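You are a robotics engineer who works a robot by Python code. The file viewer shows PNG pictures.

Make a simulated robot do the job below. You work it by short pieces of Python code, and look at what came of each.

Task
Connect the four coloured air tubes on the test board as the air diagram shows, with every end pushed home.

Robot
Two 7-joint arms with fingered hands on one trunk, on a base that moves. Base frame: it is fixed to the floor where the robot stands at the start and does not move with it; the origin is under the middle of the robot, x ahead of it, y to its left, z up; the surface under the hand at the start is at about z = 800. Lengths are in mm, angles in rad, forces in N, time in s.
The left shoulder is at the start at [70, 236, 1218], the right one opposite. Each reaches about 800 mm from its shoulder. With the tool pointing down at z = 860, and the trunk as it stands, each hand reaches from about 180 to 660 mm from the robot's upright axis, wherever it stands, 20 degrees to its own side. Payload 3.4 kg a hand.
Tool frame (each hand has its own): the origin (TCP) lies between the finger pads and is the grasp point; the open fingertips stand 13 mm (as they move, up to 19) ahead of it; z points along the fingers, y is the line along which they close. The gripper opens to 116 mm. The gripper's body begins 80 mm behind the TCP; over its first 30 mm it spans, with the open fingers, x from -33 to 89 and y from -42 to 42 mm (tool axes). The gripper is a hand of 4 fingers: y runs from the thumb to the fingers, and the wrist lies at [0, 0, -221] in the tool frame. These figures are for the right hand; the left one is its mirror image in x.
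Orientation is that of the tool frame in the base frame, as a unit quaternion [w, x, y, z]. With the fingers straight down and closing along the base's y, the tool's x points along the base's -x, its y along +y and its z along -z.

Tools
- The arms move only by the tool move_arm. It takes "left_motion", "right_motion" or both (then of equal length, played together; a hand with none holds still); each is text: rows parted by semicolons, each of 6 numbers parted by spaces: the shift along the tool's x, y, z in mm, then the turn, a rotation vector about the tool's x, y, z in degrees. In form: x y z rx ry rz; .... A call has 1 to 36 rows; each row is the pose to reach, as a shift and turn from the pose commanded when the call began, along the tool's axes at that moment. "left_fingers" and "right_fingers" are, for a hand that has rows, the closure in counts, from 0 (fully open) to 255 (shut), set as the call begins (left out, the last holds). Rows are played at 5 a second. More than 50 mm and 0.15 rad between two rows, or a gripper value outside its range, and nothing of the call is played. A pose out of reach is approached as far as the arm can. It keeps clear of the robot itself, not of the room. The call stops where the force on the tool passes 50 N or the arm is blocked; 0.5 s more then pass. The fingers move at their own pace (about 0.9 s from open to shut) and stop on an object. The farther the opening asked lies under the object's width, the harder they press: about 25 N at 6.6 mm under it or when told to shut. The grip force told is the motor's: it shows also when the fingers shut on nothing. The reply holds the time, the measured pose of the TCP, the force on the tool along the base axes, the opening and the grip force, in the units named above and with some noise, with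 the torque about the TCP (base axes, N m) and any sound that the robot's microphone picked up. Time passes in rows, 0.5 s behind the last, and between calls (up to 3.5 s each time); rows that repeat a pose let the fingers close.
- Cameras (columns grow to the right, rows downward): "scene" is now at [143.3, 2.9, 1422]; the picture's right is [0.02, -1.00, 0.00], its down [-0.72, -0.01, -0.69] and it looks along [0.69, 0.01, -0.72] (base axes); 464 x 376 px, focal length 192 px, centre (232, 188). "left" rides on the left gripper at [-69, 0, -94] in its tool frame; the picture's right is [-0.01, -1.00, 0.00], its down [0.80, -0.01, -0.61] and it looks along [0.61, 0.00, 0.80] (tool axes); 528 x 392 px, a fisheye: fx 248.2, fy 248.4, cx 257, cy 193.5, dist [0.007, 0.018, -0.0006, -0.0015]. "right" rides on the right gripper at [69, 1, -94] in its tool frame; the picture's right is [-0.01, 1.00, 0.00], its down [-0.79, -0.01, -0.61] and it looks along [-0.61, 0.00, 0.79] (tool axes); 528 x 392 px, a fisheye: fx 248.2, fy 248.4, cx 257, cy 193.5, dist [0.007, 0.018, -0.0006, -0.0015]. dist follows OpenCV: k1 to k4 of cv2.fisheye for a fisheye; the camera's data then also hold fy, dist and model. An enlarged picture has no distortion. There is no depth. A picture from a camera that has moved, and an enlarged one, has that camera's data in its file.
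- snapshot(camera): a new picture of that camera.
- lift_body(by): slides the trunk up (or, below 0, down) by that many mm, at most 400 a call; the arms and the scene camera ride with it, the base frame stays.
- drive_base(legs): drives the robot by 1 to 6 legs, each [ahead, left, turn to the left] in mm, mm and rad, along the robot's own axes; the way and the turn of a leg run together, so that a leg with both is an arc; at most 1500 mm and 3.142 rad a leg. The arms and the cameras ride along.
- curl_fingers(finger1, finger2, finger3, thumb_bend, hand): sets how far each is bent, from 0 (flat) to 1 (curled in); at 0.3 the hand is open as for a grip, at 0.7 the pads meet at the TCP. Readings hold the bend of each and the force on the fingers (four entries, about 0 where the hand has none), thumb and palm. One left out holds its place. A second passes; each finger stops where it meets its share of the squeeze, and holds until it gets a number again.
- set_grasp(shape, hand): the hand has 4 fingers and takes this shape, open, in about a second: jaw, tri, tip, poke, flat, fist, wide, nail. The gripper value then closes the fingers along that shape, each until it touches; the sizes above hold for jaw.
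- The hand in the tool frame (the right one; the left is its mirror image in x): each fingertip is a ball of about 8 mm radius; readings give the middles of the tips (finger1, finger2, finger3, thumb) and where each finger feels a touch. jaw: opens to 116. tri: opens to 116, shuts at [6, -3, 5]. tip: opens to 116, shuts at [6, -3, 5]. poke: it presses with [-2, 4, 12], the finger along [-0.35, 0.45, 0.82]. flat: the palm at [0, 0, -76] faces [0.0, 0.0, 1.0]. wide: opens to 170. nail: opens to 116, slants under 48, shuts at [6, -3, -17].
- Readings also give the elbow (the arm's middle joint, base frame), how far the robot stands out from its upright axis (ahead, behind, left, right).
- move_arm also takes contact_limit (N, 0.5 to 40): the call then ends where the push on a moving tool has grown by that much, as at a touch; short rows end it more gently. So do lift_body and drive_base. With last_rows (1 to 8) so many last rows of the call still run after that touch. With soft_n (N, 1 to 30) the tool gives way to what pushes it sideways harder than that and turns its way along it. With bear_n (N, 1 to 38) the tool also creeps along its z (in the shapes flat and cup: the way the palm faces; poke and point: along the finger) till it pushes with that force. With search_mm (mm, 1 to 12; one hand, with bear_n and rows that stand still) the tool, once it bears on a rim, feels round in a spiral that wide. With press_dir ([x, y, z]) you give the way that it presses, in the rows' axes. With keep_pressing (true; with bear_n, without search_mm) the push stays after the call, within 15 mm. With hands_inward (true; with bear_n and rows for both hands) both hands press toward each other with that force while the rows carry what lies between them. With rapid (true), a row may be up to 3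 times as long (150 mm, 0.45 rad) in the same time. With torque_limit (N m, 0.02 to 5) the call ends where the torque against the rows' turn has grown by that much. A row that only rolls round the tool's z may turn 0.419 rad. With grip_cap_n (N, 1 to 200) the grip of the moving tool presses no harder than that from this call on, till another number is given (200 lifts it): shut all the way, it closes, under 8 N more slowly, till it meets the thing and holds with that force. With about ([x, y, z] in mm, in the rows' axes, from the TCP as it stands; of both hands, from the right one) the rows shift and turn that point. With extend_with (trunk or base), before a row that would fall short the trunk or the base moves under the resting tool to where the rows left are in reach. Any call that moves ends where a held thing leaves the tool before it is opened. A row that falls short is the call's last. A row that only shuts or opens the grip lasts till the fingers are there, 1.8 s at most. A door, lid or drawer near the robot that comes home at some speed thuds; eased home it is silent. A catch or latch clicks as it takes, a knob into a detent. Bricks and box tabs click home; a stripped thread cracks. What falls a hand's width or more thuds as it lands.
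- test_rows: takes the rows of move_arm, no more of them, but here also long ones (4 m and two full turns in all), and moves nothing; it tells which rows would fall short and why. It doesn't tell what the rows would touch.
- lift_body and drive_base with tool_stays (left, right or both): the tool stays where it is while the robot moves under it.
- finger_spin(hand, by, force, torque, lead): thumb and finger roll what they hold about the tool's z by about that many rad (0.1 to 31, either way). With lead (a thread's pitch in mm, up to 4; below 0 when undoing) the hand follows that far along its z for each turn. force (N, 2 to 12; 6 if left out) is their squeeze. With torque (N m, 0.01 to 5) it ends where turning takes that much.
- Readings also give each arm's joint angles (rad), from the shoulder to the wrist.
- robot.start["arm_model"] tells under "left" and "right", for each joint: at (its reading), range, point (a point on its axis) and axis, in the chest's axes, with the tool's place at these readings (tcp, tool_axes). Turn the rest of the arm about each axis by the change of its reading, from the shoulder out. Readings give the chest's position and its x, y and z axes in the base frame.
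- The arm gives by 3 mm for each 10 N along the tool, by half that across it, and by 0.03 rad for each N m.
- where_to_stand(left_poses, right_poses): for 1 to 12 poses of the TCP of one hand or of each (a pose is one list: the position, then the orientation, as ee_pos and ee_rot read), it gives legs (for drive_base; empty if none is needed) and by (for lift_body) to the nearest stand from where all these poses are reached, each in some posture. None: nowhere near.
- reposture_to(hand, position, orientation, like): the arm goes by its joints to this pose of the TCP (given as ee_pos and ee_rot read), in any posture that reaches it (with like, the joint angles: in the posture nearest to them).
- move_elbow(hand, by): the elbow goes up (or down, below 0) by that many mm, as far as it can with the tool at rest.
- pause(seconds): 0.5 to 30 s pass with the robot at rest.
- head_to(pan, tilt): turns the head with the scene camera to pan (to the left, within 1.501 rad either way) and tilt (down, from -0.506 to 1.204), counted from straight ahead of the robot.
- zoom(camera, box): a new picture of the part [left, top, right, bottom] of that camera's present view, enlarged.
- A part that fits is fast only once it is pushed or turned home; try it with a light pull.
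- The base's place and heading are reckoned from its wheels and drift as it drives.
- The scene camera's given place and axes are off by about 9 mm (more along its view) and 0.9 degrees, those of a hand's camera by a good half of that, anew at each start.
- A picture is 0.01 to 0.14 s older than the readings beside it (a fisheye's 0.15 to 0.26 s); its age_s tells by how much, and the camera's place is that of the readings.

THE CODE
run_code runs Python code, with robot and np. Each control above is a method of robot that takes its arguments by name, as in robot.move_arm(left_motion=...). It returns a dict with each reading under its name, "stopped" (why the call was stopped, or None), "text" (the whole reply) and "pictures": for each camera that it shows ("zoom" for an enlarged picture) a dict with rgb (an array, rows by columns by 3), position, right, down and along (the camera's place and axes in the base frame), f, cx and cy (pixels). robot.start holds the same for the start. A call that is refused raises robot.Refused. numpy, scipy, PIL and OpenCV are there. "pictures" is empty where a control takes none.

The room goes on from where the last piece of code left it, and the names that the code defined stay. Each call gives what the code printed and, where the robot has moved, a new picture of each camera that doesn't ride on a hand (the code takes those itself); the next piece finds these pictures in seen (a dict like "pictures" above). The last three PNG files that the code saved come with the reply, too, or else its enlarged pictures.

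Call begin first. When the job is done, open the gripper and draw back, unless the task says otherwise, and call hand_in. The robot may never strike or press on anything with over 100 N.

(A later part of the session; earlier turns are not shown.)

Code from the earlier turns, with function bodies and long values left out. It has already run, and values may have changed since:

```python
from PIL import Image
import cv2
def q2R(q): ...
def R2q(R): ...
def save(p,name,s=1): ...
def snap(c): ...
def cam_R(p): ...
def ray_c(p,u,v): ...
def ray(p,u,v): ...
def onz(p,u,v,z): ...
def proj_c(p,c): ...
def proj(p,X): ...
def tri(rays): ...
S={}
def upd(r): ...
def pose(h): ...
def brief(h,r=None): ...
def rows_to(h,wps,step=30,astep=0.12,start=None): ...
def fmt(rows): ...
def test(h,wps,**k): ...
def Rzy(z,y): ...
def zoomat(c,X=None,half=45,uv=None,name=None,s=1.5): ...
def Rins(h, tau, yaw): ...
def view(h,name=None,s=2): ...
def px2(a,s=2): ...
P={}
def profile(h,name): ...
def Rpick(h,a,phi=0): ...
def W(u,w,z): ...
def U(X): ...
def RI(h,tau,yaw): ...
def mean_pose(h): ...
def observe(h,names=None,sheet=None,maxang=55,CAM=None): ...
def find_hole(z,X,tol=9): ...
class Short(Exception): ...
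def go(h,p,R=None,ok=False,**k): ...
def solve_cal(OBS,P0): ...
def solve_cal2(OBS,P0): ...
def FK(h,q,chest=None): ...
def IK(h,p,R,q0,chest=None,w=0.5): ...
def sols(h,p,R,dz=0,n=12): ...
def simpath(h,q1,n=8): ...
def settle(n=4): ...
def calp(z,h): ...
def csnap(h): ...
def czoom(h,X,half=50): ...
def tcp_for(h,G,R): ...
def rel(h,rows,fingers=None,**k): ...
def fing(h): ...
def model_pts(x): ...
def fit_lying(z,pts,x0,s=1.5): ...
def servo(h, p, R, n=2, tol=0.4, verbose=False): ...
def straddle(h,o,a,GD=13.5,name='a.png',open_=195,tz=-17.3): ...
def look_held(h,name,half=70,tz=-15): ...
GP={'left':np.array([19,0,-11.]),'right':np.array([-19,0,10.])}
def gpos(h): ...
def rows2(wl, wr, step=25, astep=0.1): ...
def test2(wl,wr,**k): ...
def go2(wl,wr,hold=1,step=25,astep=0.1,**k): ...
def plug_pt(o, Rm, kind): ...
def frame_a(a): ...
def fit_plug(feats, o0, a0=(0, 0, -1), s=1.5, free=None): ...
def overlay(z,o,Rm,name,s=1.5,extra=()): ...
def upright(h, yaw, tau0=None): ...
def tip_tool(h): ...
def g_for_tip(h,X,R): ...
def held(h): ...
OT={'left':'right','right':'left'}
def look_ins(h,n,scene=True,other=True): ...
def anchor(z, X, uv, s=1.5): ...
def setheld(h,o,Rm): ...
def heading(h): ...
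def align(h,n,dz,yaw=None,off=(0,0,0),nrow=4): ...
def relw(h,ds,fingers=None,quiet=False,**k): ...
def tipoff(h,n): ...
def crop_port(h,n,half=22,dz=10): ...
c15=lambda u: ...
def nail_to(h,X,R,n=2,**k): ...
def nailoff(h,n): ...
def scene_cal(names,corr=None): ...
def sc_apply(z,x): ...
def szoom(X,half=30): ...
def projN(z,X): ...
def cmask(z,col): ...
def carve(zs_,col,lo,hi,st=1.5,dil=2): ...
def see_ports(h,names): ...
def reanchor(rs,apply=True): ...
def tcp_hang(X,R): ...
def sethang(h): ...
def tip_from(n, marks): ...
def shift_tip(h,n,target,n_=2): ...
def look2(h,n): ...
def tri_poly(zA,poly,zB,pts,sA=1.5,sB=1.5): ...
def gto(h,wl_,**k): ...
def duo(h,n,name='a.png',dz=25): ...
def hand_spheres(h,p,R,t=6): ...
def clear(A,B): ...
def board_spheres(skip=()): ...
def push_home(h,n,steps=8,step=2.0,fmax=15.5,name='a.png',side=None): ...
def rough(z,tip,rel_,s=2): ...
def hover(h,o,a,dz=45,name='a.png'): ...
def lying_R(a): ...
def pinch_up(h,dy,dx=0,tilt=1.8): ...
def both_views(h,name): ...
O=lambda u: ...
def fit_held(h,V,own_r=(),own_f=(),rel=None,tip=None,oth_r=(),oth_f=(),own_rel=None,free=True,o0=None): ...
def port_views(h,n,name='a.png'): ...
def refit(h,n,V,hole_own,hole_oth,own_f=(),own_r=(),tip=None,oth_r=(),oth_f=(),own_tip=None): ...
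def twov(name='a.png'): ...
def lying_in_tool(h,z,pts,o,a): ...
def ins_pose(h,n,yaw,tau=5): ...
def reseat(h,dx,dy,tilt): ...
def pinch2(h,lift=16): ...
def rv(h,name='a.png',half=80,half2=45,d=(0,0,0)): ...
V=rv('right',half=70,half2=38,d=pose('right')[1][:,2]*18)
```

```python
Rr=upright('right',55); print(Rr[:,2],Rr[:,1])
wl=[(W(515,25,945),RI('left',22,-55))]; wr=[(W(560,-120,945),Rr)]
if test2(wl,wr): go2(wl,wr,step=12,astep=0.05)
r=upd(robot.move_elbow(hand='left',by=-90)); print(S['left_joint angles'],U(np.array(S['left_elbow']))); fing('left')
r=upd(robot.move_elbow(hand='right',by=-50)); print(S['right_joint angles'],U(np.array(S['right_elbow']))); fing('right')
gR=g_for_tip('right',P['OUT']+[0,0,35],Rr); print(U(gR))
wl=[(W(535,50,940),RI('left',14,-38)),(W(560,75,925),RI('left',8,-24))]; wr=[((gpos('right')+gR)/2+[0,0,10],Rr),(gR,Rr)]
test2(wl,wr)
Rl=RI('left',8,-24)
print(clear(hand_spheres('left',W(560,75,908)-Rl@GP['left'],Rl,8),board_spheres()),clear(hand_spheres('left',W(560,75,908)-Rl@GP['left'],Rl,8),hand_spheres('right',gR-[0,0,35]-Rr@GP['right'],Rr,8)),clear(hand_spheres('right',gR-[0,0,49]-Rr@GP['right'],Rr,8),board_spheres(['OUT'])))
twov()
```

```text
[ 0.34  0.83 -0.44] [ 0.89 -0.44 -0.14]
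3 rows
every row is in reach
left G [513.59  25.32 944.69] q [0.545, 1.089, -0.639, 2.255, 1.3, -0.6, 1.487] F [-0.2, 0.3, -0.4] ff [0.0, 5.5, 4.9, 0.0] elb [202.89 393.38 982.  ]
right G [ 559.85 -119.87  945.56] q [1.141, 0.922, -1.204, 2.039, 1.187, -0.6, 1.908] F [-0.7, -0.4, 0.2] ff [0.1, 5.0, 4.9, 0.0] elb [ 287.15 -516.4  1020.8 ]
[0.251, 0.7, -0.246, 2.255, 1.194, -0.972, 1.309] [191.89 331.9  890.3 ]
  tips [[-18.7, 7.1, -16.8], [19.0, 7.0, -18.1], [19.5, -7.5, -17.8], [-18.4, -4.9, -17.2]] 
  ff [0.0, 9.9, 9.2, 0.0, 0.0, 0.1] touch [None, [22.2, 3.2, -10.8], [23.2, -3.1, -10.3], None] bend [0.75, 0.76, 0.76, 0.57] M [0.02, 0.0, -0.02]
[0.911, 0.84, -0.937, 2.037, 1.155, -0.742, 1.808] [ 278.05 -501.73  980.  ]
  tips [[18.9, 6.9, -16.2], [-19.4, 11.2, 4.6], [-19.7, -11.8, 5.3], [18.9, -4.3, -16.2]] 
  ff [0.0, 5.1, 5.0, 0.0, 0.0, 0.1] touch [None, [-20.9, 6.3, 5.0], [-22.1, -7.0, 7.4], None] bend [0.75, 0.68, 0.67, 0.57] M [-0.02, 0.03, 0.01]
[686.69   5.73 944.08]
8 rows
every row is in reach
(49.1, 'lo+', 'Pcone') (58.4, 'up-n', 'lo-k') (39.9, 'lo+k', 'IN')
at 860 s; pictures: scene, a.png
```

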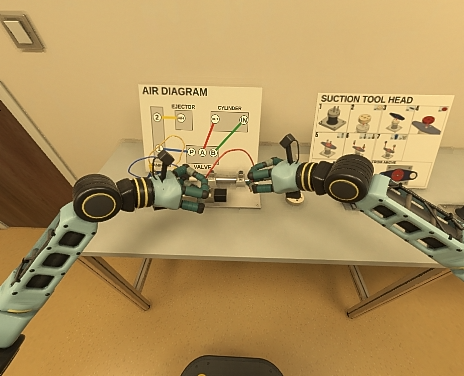

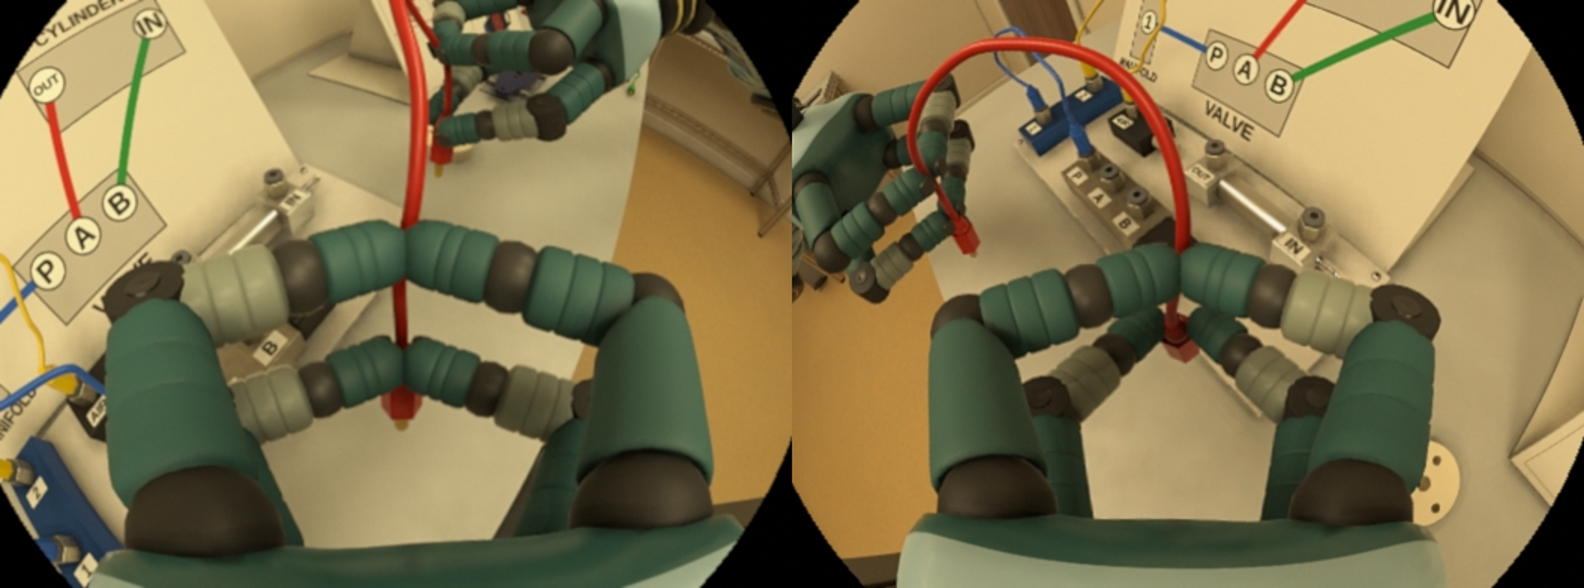

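```python
go2(wl,wr,step=12,astep=0.05)
gR2=g_for_tip('right',P['OUT']+[0,0,13],Rr)
go2([(W(562,75,910),Rl)],[(gR2,Rr)],step=5,contact_limit=4)
settle(3); print(tipoff('right','OUT'))
V=port_views('right','OUT')
```

```text
left G [560.04  74.88 923.81] q [-0.054, 0.374, -0.154, 2.302, 0.419, -0.712, 1.587] F [-0.8, 0.6, 0.0] ff [0.0, 9.3, 8.9, 0.1] elb [125.86 253.3  833.4 ]
right G [688.33   4.69 945.1 ] q [1.157, 0.202, -1.018, 1.215, 1.187, -0.726, 1.539] F [0.2, 0.6, -0.1] ff [0.1, 5.0, 5.1, 0.1] elb [ 366.52 -344.15  992.3 ]
left G [563.06  76.49 912.81] q [-0.073, 0.379, -0.161, 2.267, 0.421, -0.648, 1.56] F [0.3, 0.0, -1.1] ff [0.0, 9.1, 8.9, 0.0] elb [119.34 254.37 831.6 ]
right G [685.08   4.53 922.13] q [1.108, 0.206, -1.023, 1.218, 1.175, -0.684, 1.522] F [-0.1, -1.2, -0.1] ff [0.0, 5.1, 5.1, 0.0] elb [ 362.03 -341.8   981.9 ]
[-1.55 -1.39 13.01]
at 868 s; pictures: scene, a.png
```

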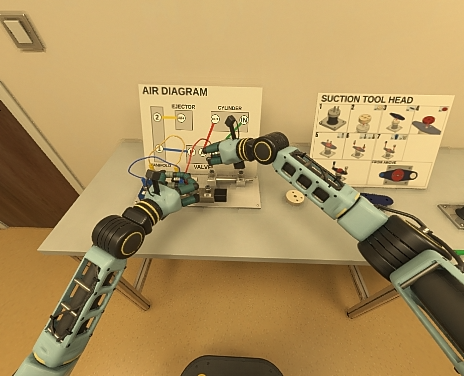

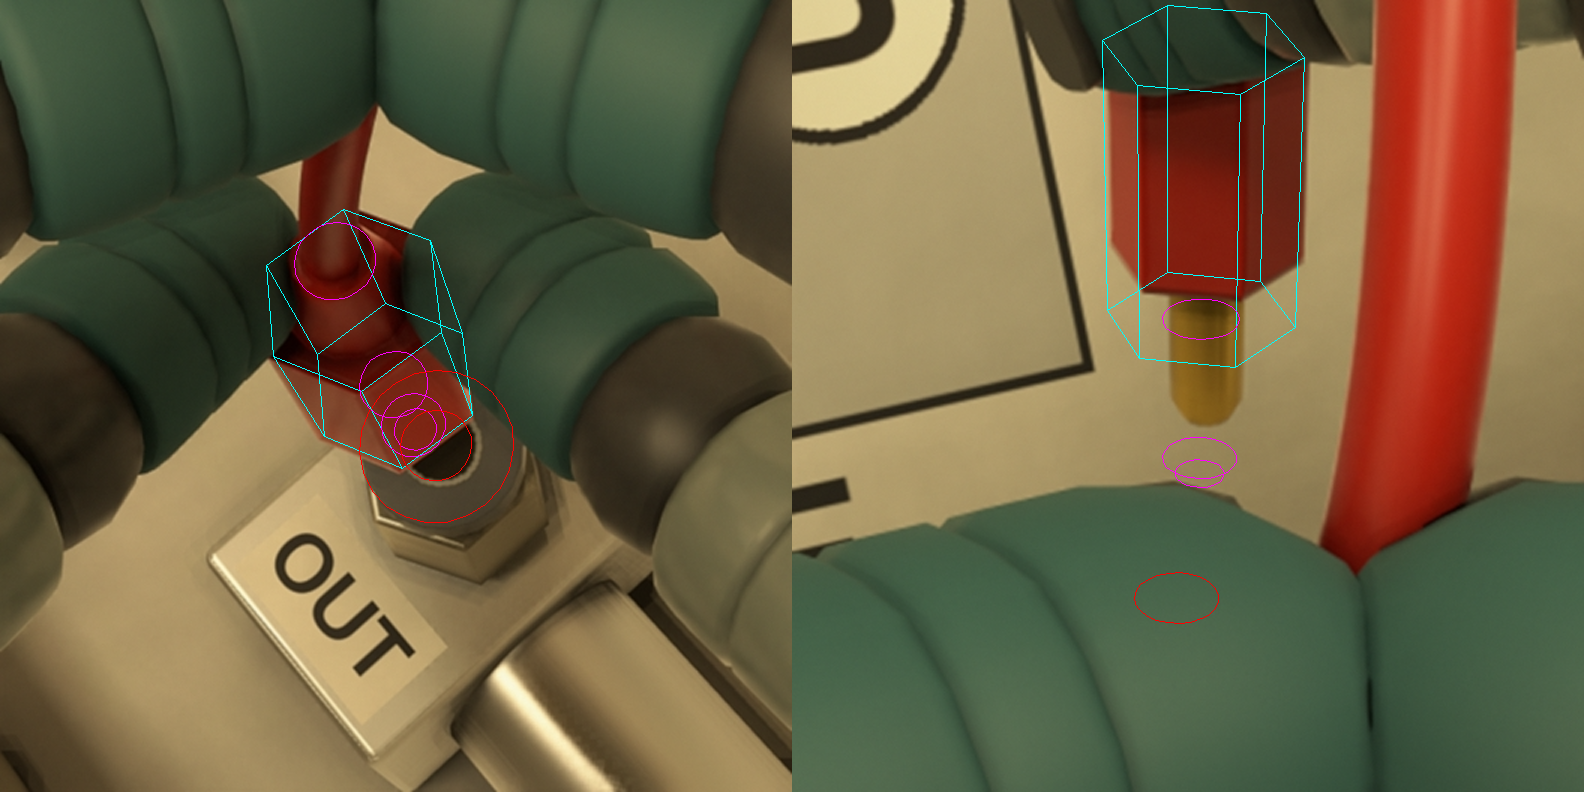

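```python
gto('left',[(W(560,76,908),RI('left',17,-24))],step=5,astep=0.04); settle(2); fing('left')
V=port_views('right','OUT')
```

```text
left [559.58  74.73 907.27] [0.012, 0.375, -0.175, 2.29, 0.412, -0.909, 1.614] [140.14 254.8  832.1 ] None
  tips [[-18.7, 7.1, -16.8], [19.0, 5.2, -18.5], [18.5, -4.7, -18.5], [-17.9, -5.0, -16.0]] 
  ff [0.0, 0.0, 0.1, 0.0, 0.1, 0.0] touch [None, [23.3, 4.0, -9.3], [23.3, -3.9, -10.7], None] bend [0.75, 0.77, 0.77, 0.57] M [0.0, -0.02, 0.04]
at 871 s; pictures: scene, a.png
```

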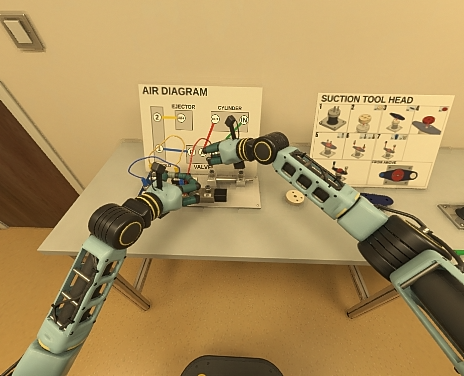

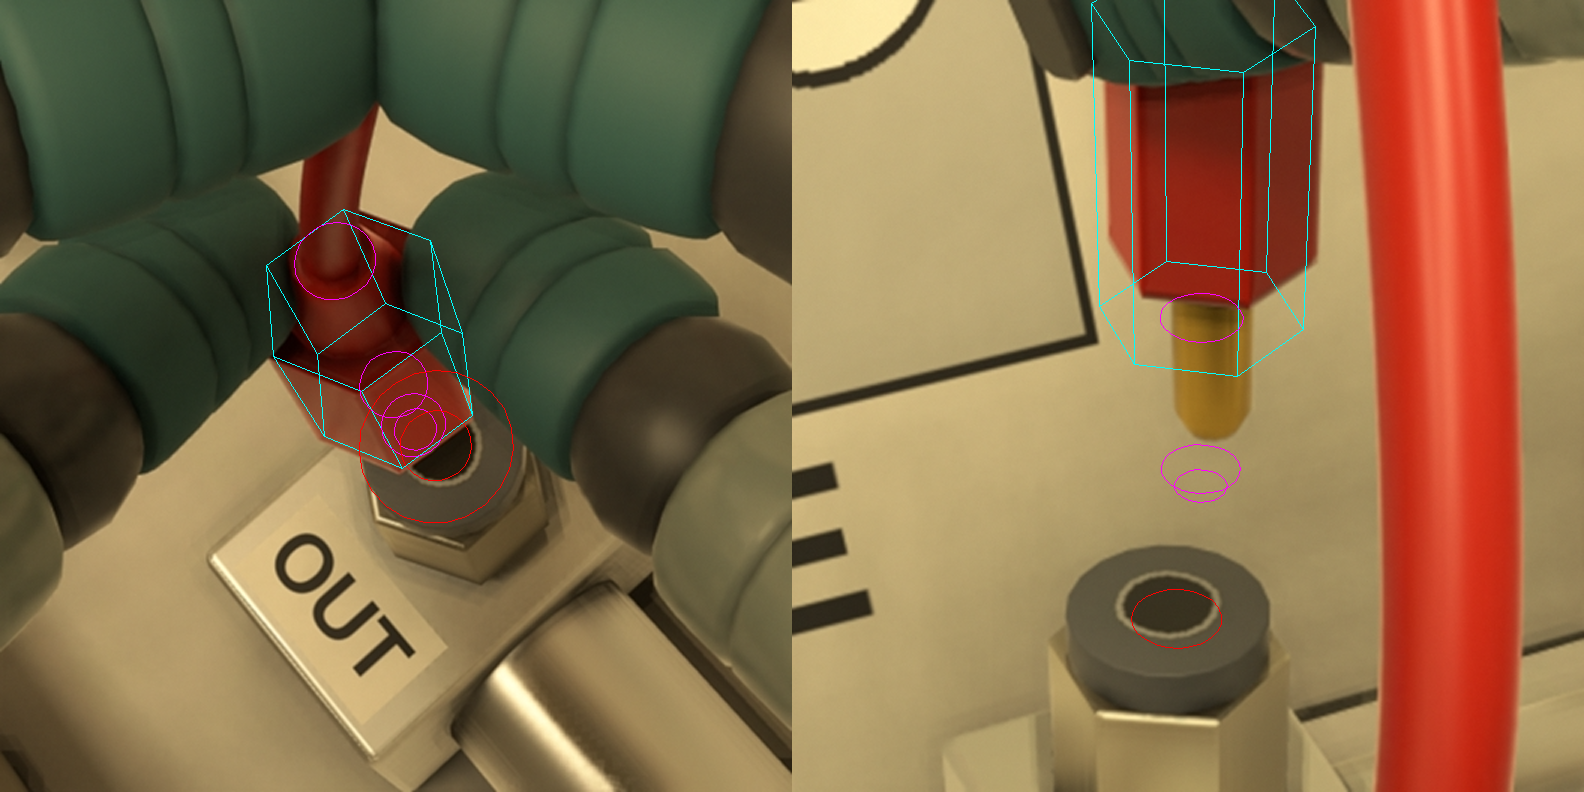

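```python
refit('right','OUT',V,(441,448),(1168,604),own_f=[(321,439),(400,472),(471,415)],own_r=[(269,361),(360,391),(357,210)],tip=(1211,424),oth_f=[(1109,237),(1143,298),(1252,307),(1317,260)])
shift_tip('right','OUT',[0,0,4.0]); fing('right')
V=port_views('right','OUT'); save(snap('left'),'c.png',1.5)
```

```text
anchor shift [-0.37  0.51  0.15]
anchor shift [-0.77 -0.53 -0.84]
fit res [1.8 1.9 3.9 1.4 3.  9.8 0.8 2.1 2.1 0.6 0.6] view off [0. 0. 0.] tip [695.73  21.33 873.57] axis [-0.01  0.01 -1.  ] tilt 0.7
tip-port [-2.58 -2.5  17.41] before [-1.5  -1.4  13.01]
in tool [-40.72   2.46  15.7 ] [-0.89  0.14  0.44]
now [ 0.63 -0.94  2.4 ]
  tips [[19.2, 7.3, -16.6], [-19.4, 11.2, 4.6], [-19.7, -11.8, 5.3], [18.9, -4.3, -16.2]] 
  ff [0.0, 5.0, 5.0, 0.1, 0.1, 0.1] touch [None, [-21.5, 6.2, 5.1], [-20.9, -6.9, 6.7], None] bend [0.75, 0.68, 0.67, 0.57] M [0.02, -0.01, 0.03]
at 878 s; pictures: scene, b.png, a.png, c.png
```

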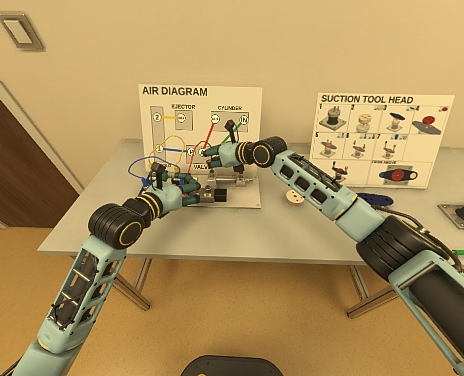

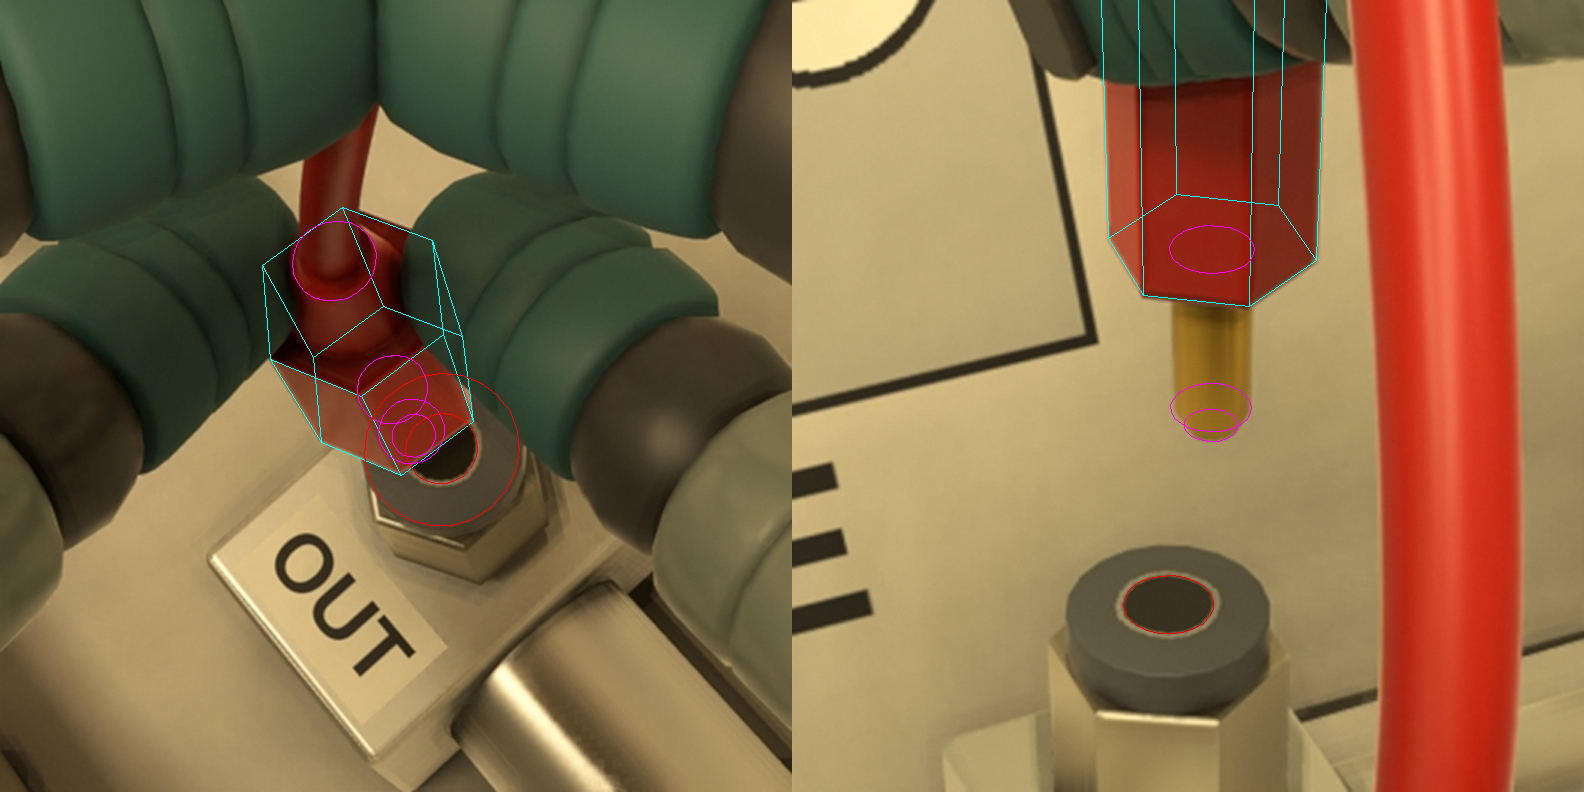

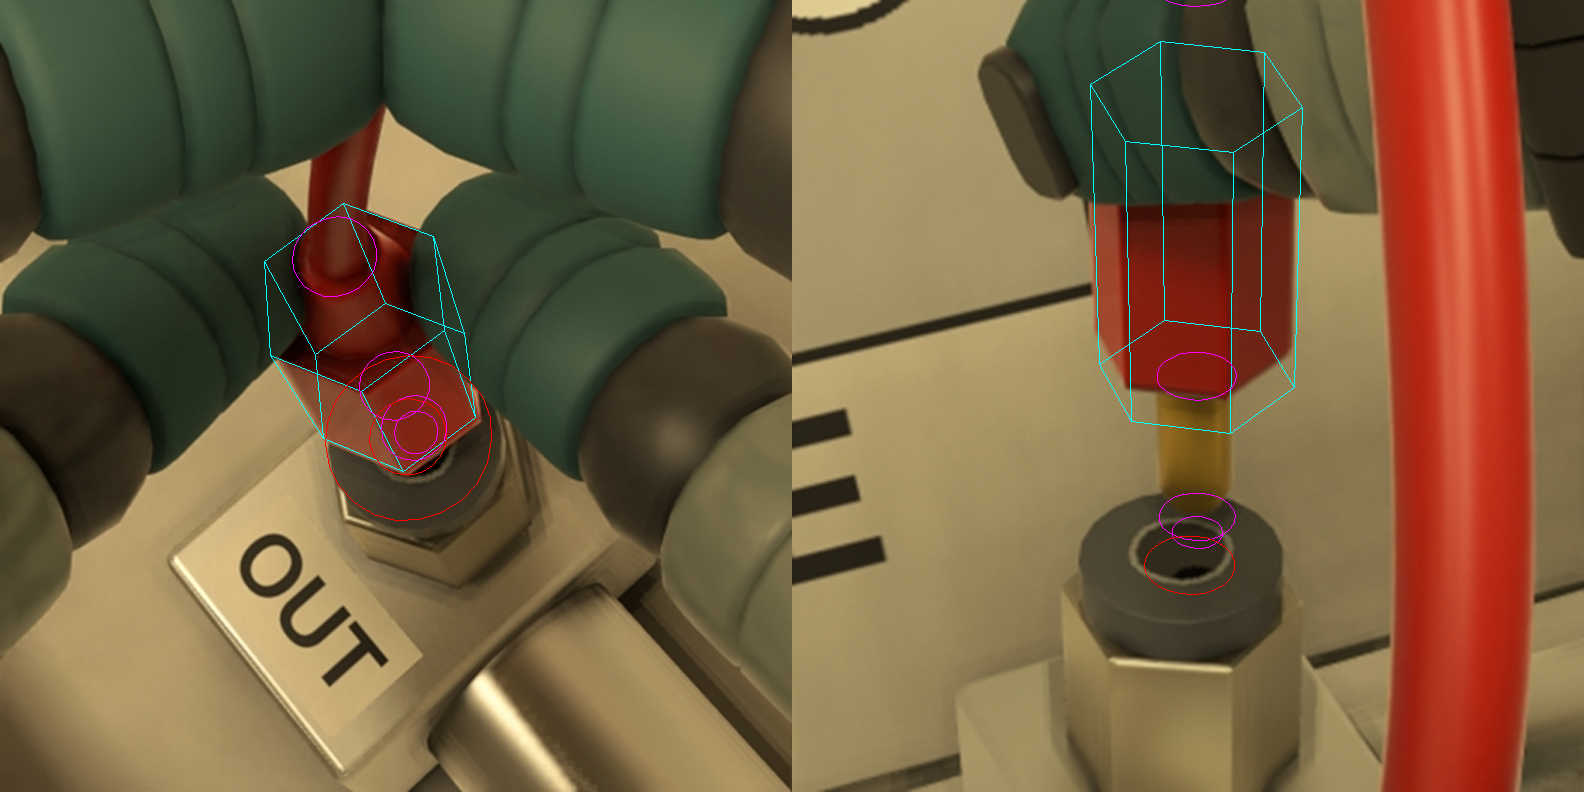

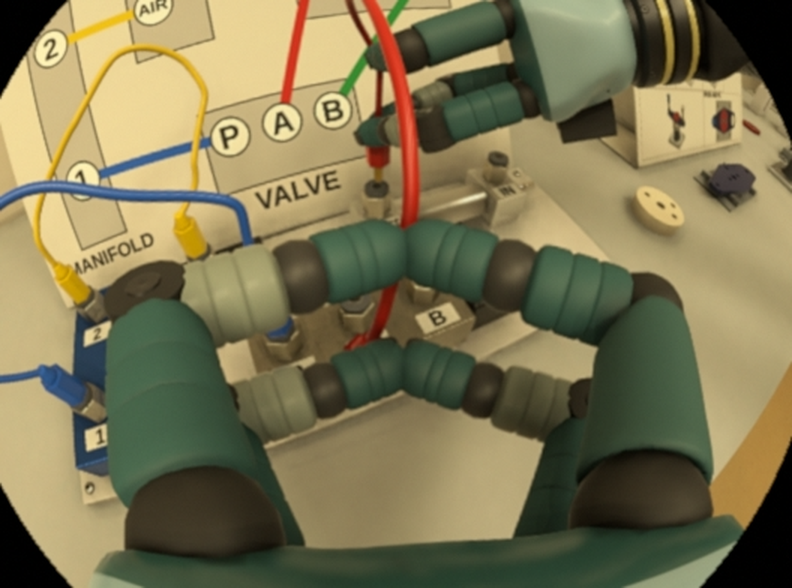

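```python
refit('right','OUT',V,(411,443),(1181,551),own_f=[(328,440),(408,473),(479,415)],own_r=[(277,361),(368,391)],tip=(1196,503),oth_f=[(1095,329),(1127,388),(1230,399),(1292,353)])
d=-tipoff('right','OUT'); d[2]=0; print(d); d=W(*d)
r=relw('right',[d*0.6,d,d]+[d+[0,0,-k] for k in np.arange(1,6.1,1)],contact_limit=3); settle(2); print(tipoff('right','OUT'),U(S['right_Fm'])); fing('right')
V=port_views('right','OUT')
```

```text
anchor shift [0.01 0.66 0.21]
anchor shift [-0.74 -0.53 -0.81]
fit res [3.1 2.2 3.5 1.8 1.4 2.6 0.3 1.5 1.6 1.6] view off [0. 0. 0.] tip [698.86  22.47 860.11] axis [-0.02 -0.   -1.  ] tilt 1.0
tip-port [ 0.55 -1.35  3.94] before [ 0.63 -0.94  2.4 ]
in tool [-39.43   2.47  14.8 ] [-0.89  0.13  0.43]
[-0.55  1.35  0.  ]
[-0.29  1.42  0.1 ] [ 0.19 -0.2  -0.04]
  tips [[19.2, 7.3, -16.6], [-19.4, 11.2, 4.6], [-19.7, -11.8, 5.3], [18.9, -4.3, -16.2]] 
  ff [0.1, 4.9, 5.0, 0.1, 0.0, 0.1] touch [None, [-20.9, 5.3, 6.4], [-22.4, -6.9, 7.4], None] bend [0.75, 0.68, 0.67, 0.57] M [0.01, -0.04, 0.05]
at 881 s; pictures: scene, b.png, a.png
```

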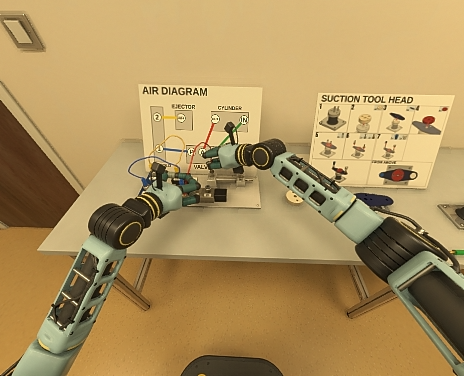

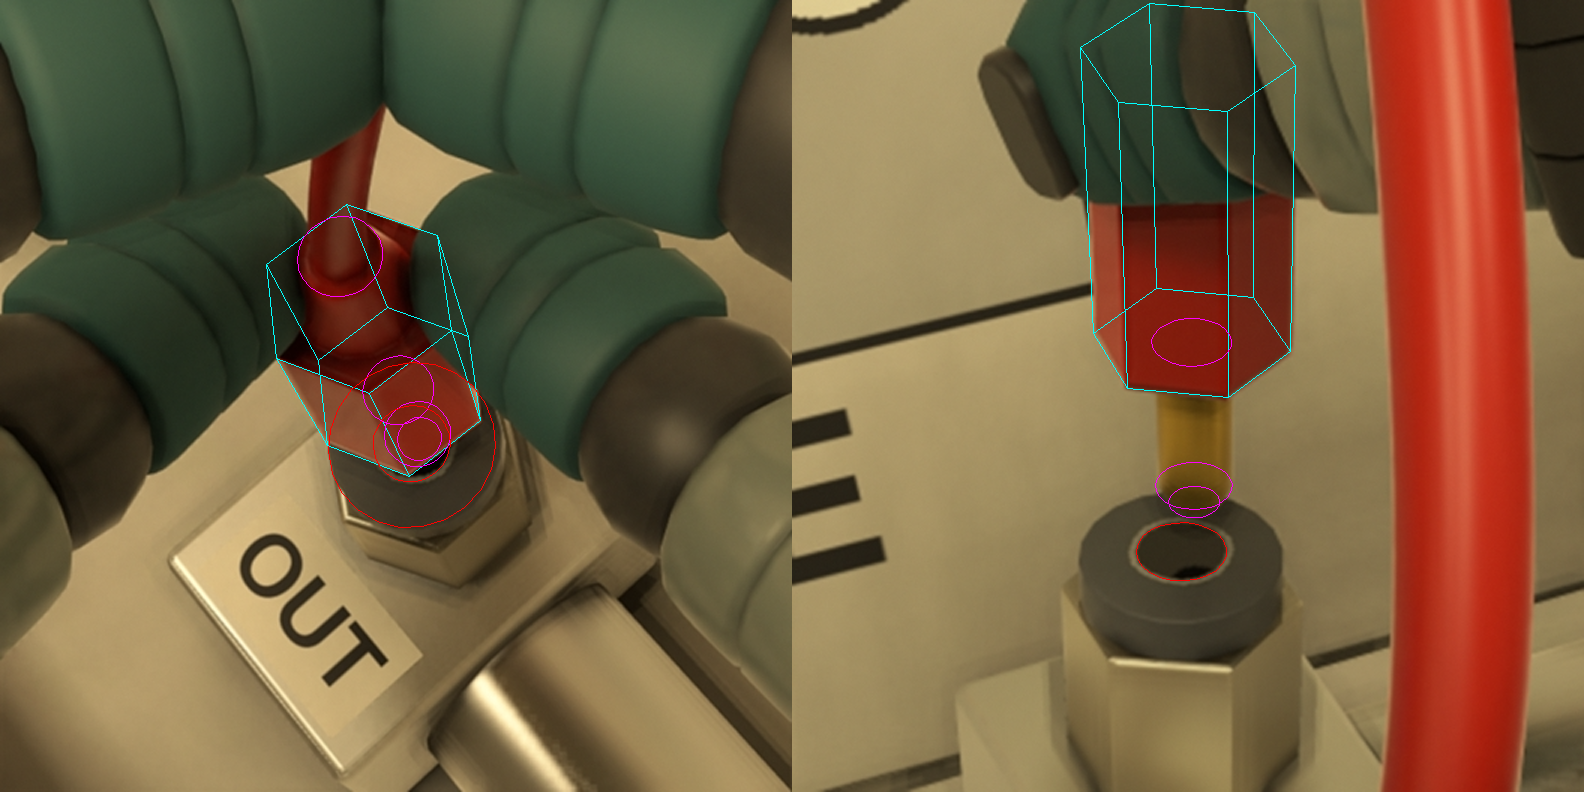

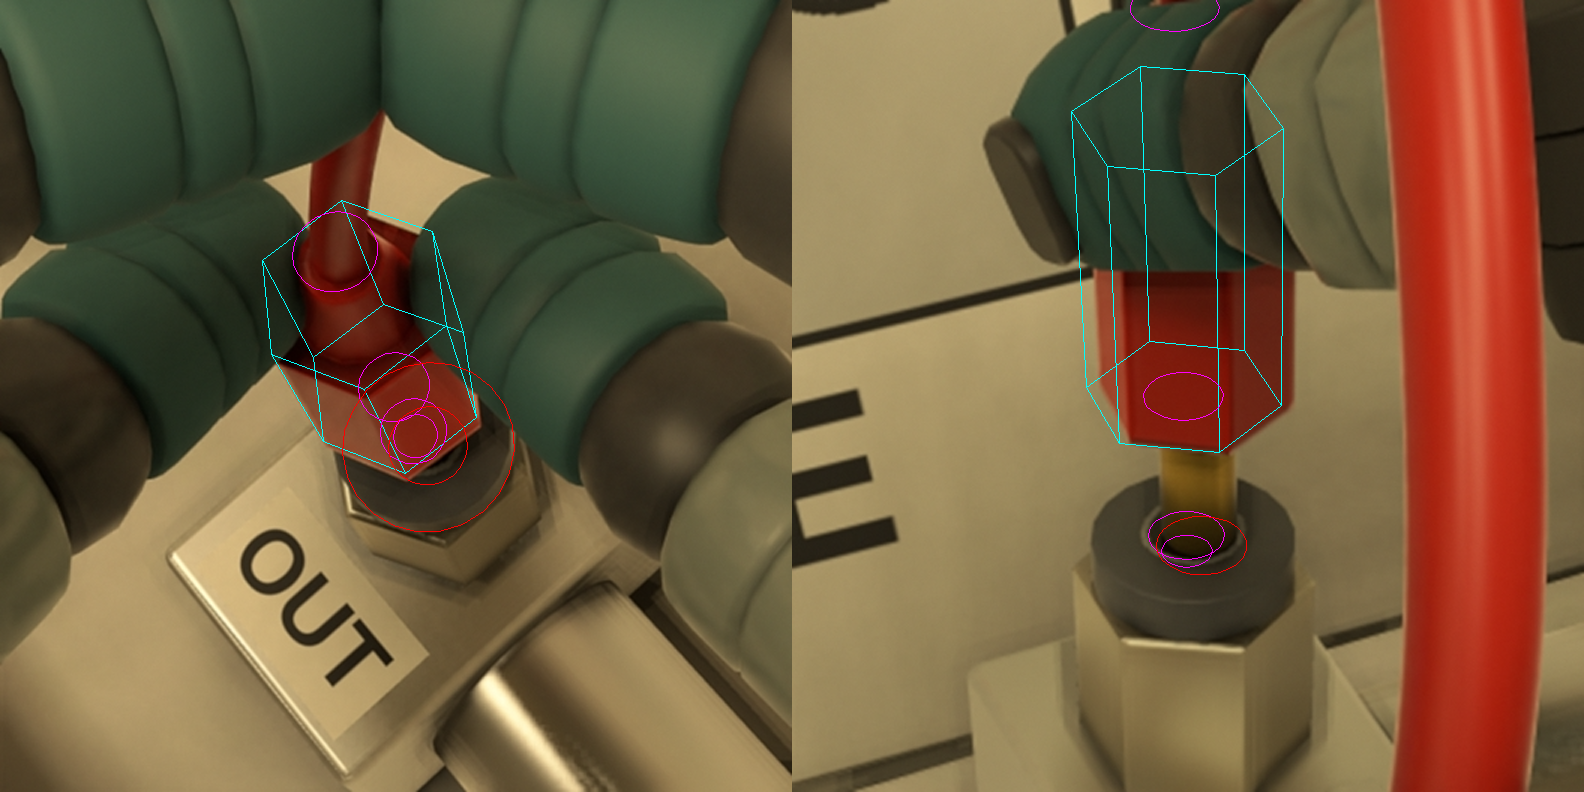

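```python
r=relw('right',[[0,0,-k] for k in np.arange(1,7.1,1)],contact_limit=3); settle(1); print(tipoff('right','OUT'),U(S['right_Fm'])); fing('right')
def push2(h,n,steps=8,step=2.0,fmax=15.5,name='a.png'):
    tiles=[]; snapd=False
    for i in range(steps):
        r=relw(h,[[0,0,-step/2],[0,0,-step],[0,0,-step]])
        F=U(np.array(r[h+'_contact_force'])); print(tipoff(h,n),F,S[h+'_finger forces'][1:3],(S.get(h+'_touch') or [0,0,0])[1:3])
        snapd|='snap' in r['text']
        tiles.append(cv2.resize(np.asarray(czoom(OT[h],P[n]+[0,0,14],half=28)['rgb']).astype(np.uint8),(396,396)))
        if np.linalg.norm(F)>fmax or r['stopped'] or max(S[h+'_finger forces'][1:3])<0.7: break
    while len(tiles)%4: tiles.append(tiles[0]*0)
    Image.fromarray(np.vstack([np.hstack(tiles[i:i+4]) for i in range(0,len(tiles),4)])).save(name); return snapd
print(push2('right','OUT',steps=4))
```

```text
>> stopped in row 6 (right hand): the force on the tool changed by as much as was asked; the commanded pose now lies on the row's line, as far along as the tool got
[-0.19  1.62 -2.75] [-0.01 -0.41  0.46]
  tips [[19.2, 7.3, -16.6], [-19.4, 11.2, 4.6], [-19.7, -11.8, 5.3], [18.9, -4.3, -16.2]] 
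  ff [0.0, 5.5, 5.0, 0.0, 0.0, 0.1] touch [None, [-20.7, 4.7, 4.6], [-20.6, -7.2, 6.5], None] bend [0.75, 0.68, 0.67, 0.57] M [0.0, -0.01, 0.01]
[-0.26  1.39 -3.17] [-0.03  0.31  3.2 ] [5.5, 6.5] [[-20.7, 5.3, 4.9], [-21.7, -7.3, 6.5]]
[-0.64  0.15 -5.97] [-0.11 -0.49  2.4 ] [5.6, 6.5] [[-20.6, 5.3, 5.1], [-20.7, -6.7, 6.4]]
[-1.32  0.71 -7.8 ] [-0.63 -0.06  7.3 ] [5.9, 7.6] [[-20.1, 5.7, 3.7], [-21.2, -7.6, 6.2]]
[-1.08  1.12 -8.2 ] [0.21 0.47 6.8 ] [5.6, 7.2] [[-19.4, 5.5, 4.0], [-21.2, -7.7, 7.5]]
False
at 886 s; pictures: scene, a.png
```

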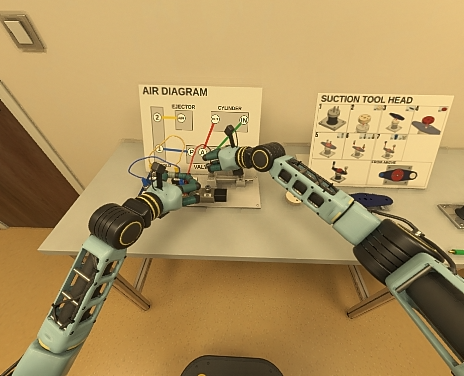

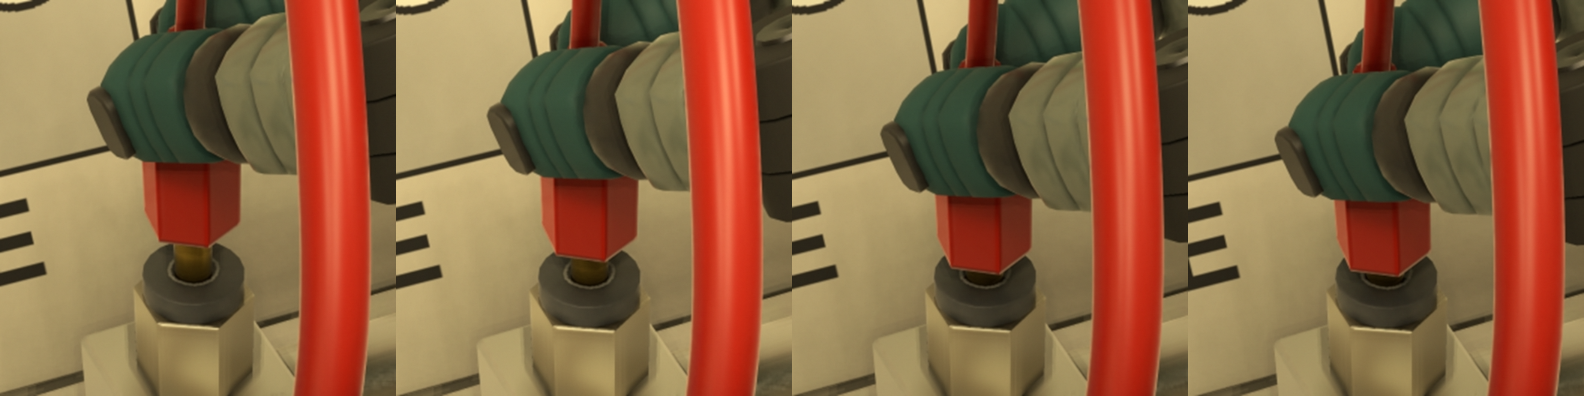

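```python
print(push2('right','OUT',steps=8))
```

```text
[-0.64  0.55 -8.8 ] [-0.42  1.32  7.6 ] [5.4, 8.0] [[-20.0, 5.1, 3.9], [-21.1, -7.9, 7.6]]
[-0.91  1.82 -8.89] [ 1.23 -0.89 11.3 ] [5.7, 9.3] [[-20.6, 5.5, 4.3], [-20.2, -6.9, 6.7]]
[ -0.02   0.96 -10.79] [-0.09 -0.39 12.9 ] [5.4, 10.2] [[-20.5, 3.7, 4.5], [-20.9, -8.2, 7.5]]
[ -0.4    0.11 -15.58] [ 0.09 -0.53  6.5 ] [4.5, 5.2] [[-19.0, 2.8, 3.5], [-18.0, -9.1, 5.7]]
[ -0.42   1.79 -16.6 ] [ 1.21 -0.07  7.8 ] [5.4, 5.1] [[-19.2, 3.3, 4.0], [-17.5, -9.2, 4.9]]
[  0.44   0.57 -20.  ] [ 1.68 -0.28  9.2 ] [6.0, 4.6] [[-19.1, 3.7, 4.3], [-17.8, -9.2, 5.4]]
[  0.01   0.83 -22.78] [ 1.1  -1.48  7.4 ] [4.6, 3.8] [[-18.8, 3.3, 4.2], [-17.9, -9.3, 6.3]]
[  0.31   0.58 -24.98] [ 1.27 -3.46  6.9 ] [5.4, 3.5] [[-19.3, 3.2, 4.3], [-18.8, -9.4, 5.3]]
False
at 893 s; pictures: scene, a.png
```

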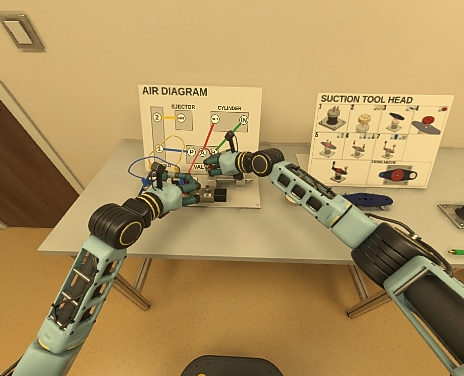

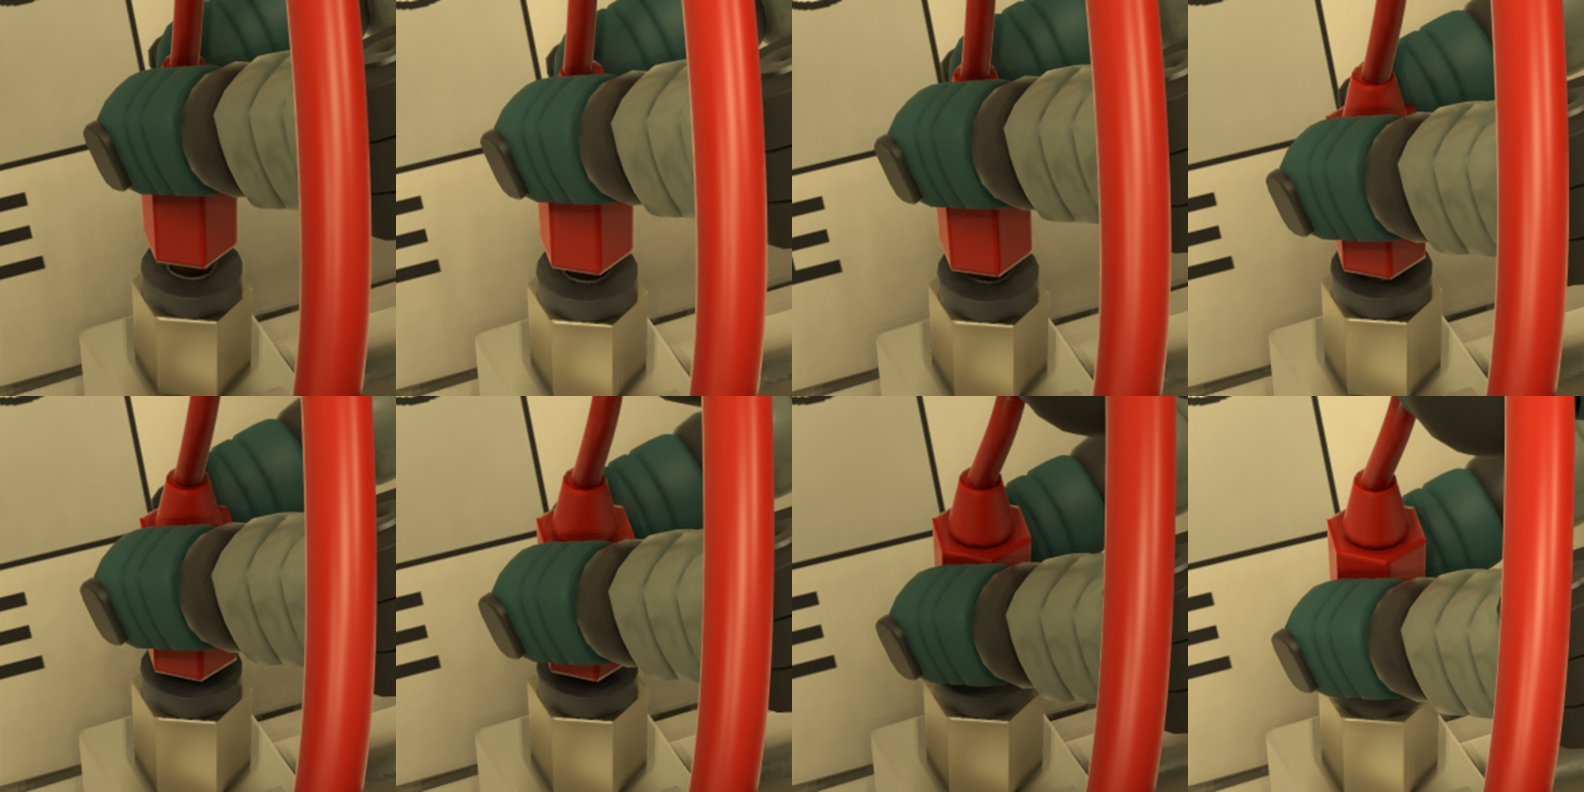

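```python
relw('right',[[0,0,1],[0,0,2],[0,0,2]],grip_cap_n=45); print(U(np.array(S['right_contact_force']))); fing('right')
r=upd(robot.curl_fingers(finger2=0.85,finger3=0.85,hand='right')); fing('right'); settle(2); fing('right'); print(S['right_finger_force'],U(S['right_Fm']))
a=czoom('right',P['OUT']+[0,0,14],half=55); b=czoom('left',P['OUT']+[0,0,14],half=28)
Image.fromarray(np.hstack([a['rgb'],b['rgb']]).astype(np.uint8)).resize((1584,792),Image.BICUBIC).save('a.png')
```

```text
[ 2.77 -1.34  4.5 ]
  tips [[19.2, 7.3, -16.6], [-19.1, 8.5, 3.3], [-19.3, -14.3, 7.8], [18.9, -4.3, -16.2]] 
  ff [0.0, 4.6, 2.6, 0.1, 0.0, 0.1] touch [None, [-19.0, 3.6, 3.2], [-17.5, -9.2, 5.8], None] bend [0.75, 0.7, 0.64, 0.57] M [0.01, 0.0, 0.0]
  tips [[19.2, 7.3, -16.6], [-19.1, 8.5, 3.3], [-20.0, -14.8, 6.0], [18.9, -4.3, -16.2]] 
  ff [0.1, 8.8, 6.3, 0.0, 0.1, 0.0] touch [None, [-19.4, 5.1, 3.4], [-18.6, -8.6, 6.9], None] bend [0.75, 0.7, 0.65, 0.57] M [-0.05, -0.07, 0.04]
  tips [[19.2, 7.3, -16.6], [-19.1, 8.5, 3.3], [-20.0, -14.8, 6.0], [18.9, -4.3, -16.2]] 
  ff [0.0, 8.8, 6.2, 0.0, 0.0, 0.1] touch [None, [-18.6, 4.0, 4.7], [-18.7, -9.3, 6.2], None] bend [0.75, 0.7, 0.65, 0.57] M [-0.05, 0.01, 0.03]
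7.7 [ 2.83 -2.01  4.11]
at 896 s; pictures: scene, a.png
```

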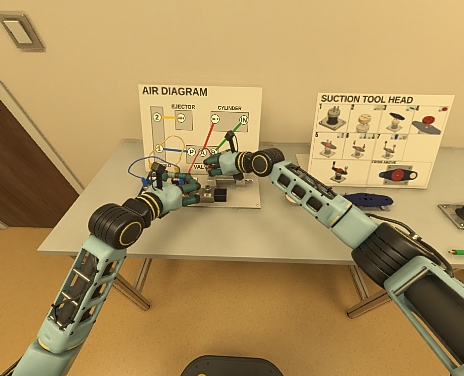

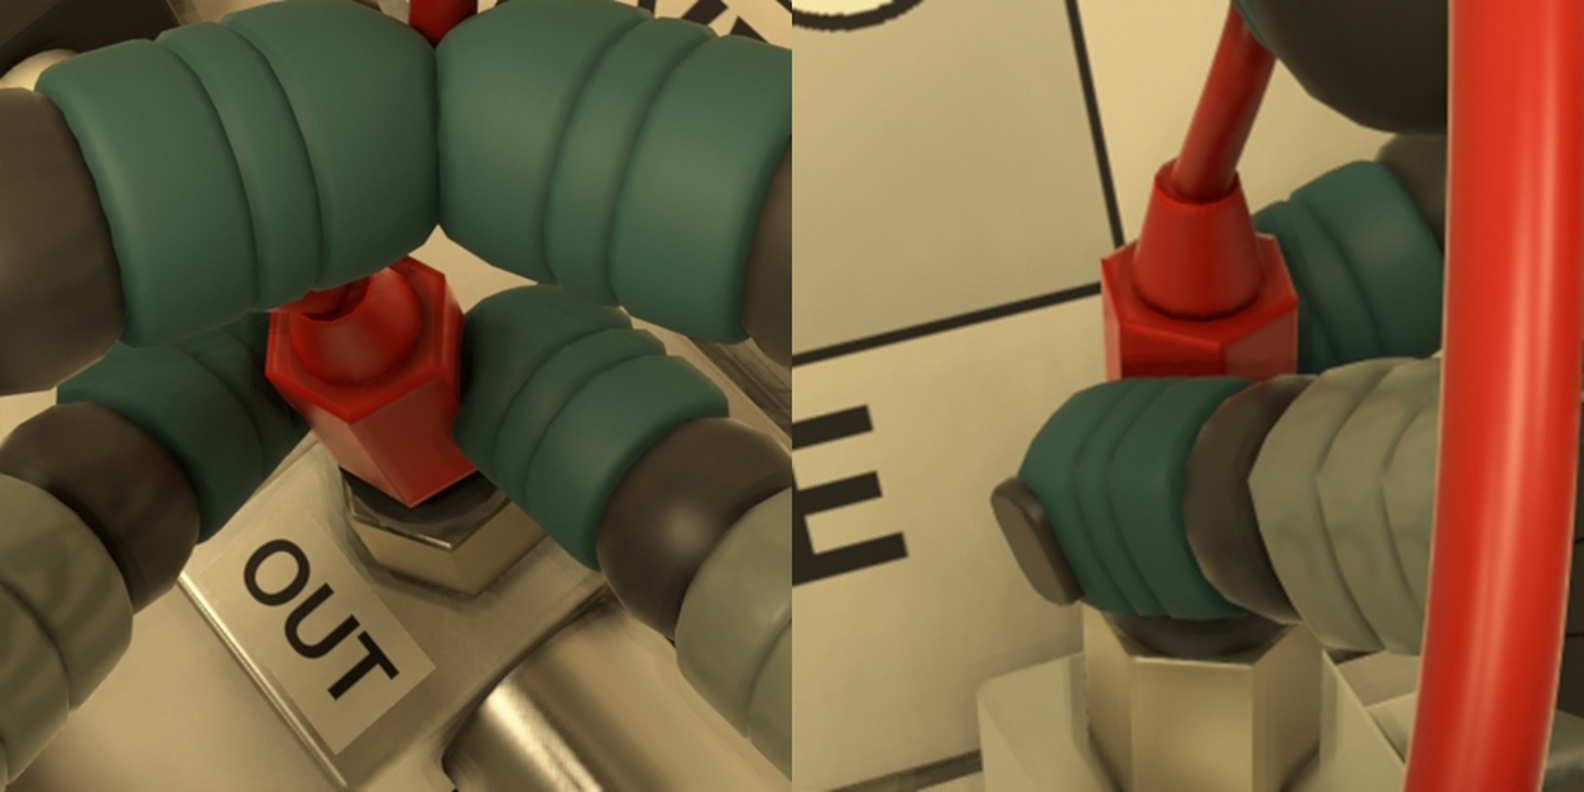

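```python
relw('right',[W(0.8,-0.6,0.5)]*2)
r=upd(robot.curl_fingers(finger2=1.0,finger3=1.0,hand='right')); fing('right'); settle(2); fing('right'); print(S['right_finger_force'],U(S['right_Fm']))
a=czoom('right',P['OUT']+[0,0,14],half=55); b=czoom('left',P['OUT']+[0,0,14],half=28)
Image.fromarray(np.hstack([a['rgb'],b['rgb']]).astype(np.uint8)).resize((1584,792),Image.BICUBIC).save('a.png')
```

```text
tips [[19.2, 7.3, -16.6], [-19.1, 8.5, 3.3], [-20.0, -14.8, 6.0], [18.9, -4.3, -16.2]] 
  ff [0.0, 8.8, 7.8, 0.1, 0.0, 0.0] touch [None, [-19.1, 4.1, 4.1], [-17.7, -10.2, 6.1], None] bend [0.75, 0.7, 0.65, 0.57] M [-0.03, 0.01, 0.03]
  tips [[19.2, 7.3, -16.6], [-19.1, 8.5, 3.3], [-20.0, -14.8, 6.0], [18.9, -4.3, -16.2]] 
  ff [0.0, 8.8, 7.8, 0.1, 0.0, 0.0] touch [None, [-18.6, 3.4, 3.5], [-17.4, -9.9, 6.1], None] bend [0.75, 0.7, 0.65, 0.57] M [-0.05, -0.01, -0.01]
8.4 [ 1.11 -0.81  2.35]
at 898 s; pictures: scene, a.png
```

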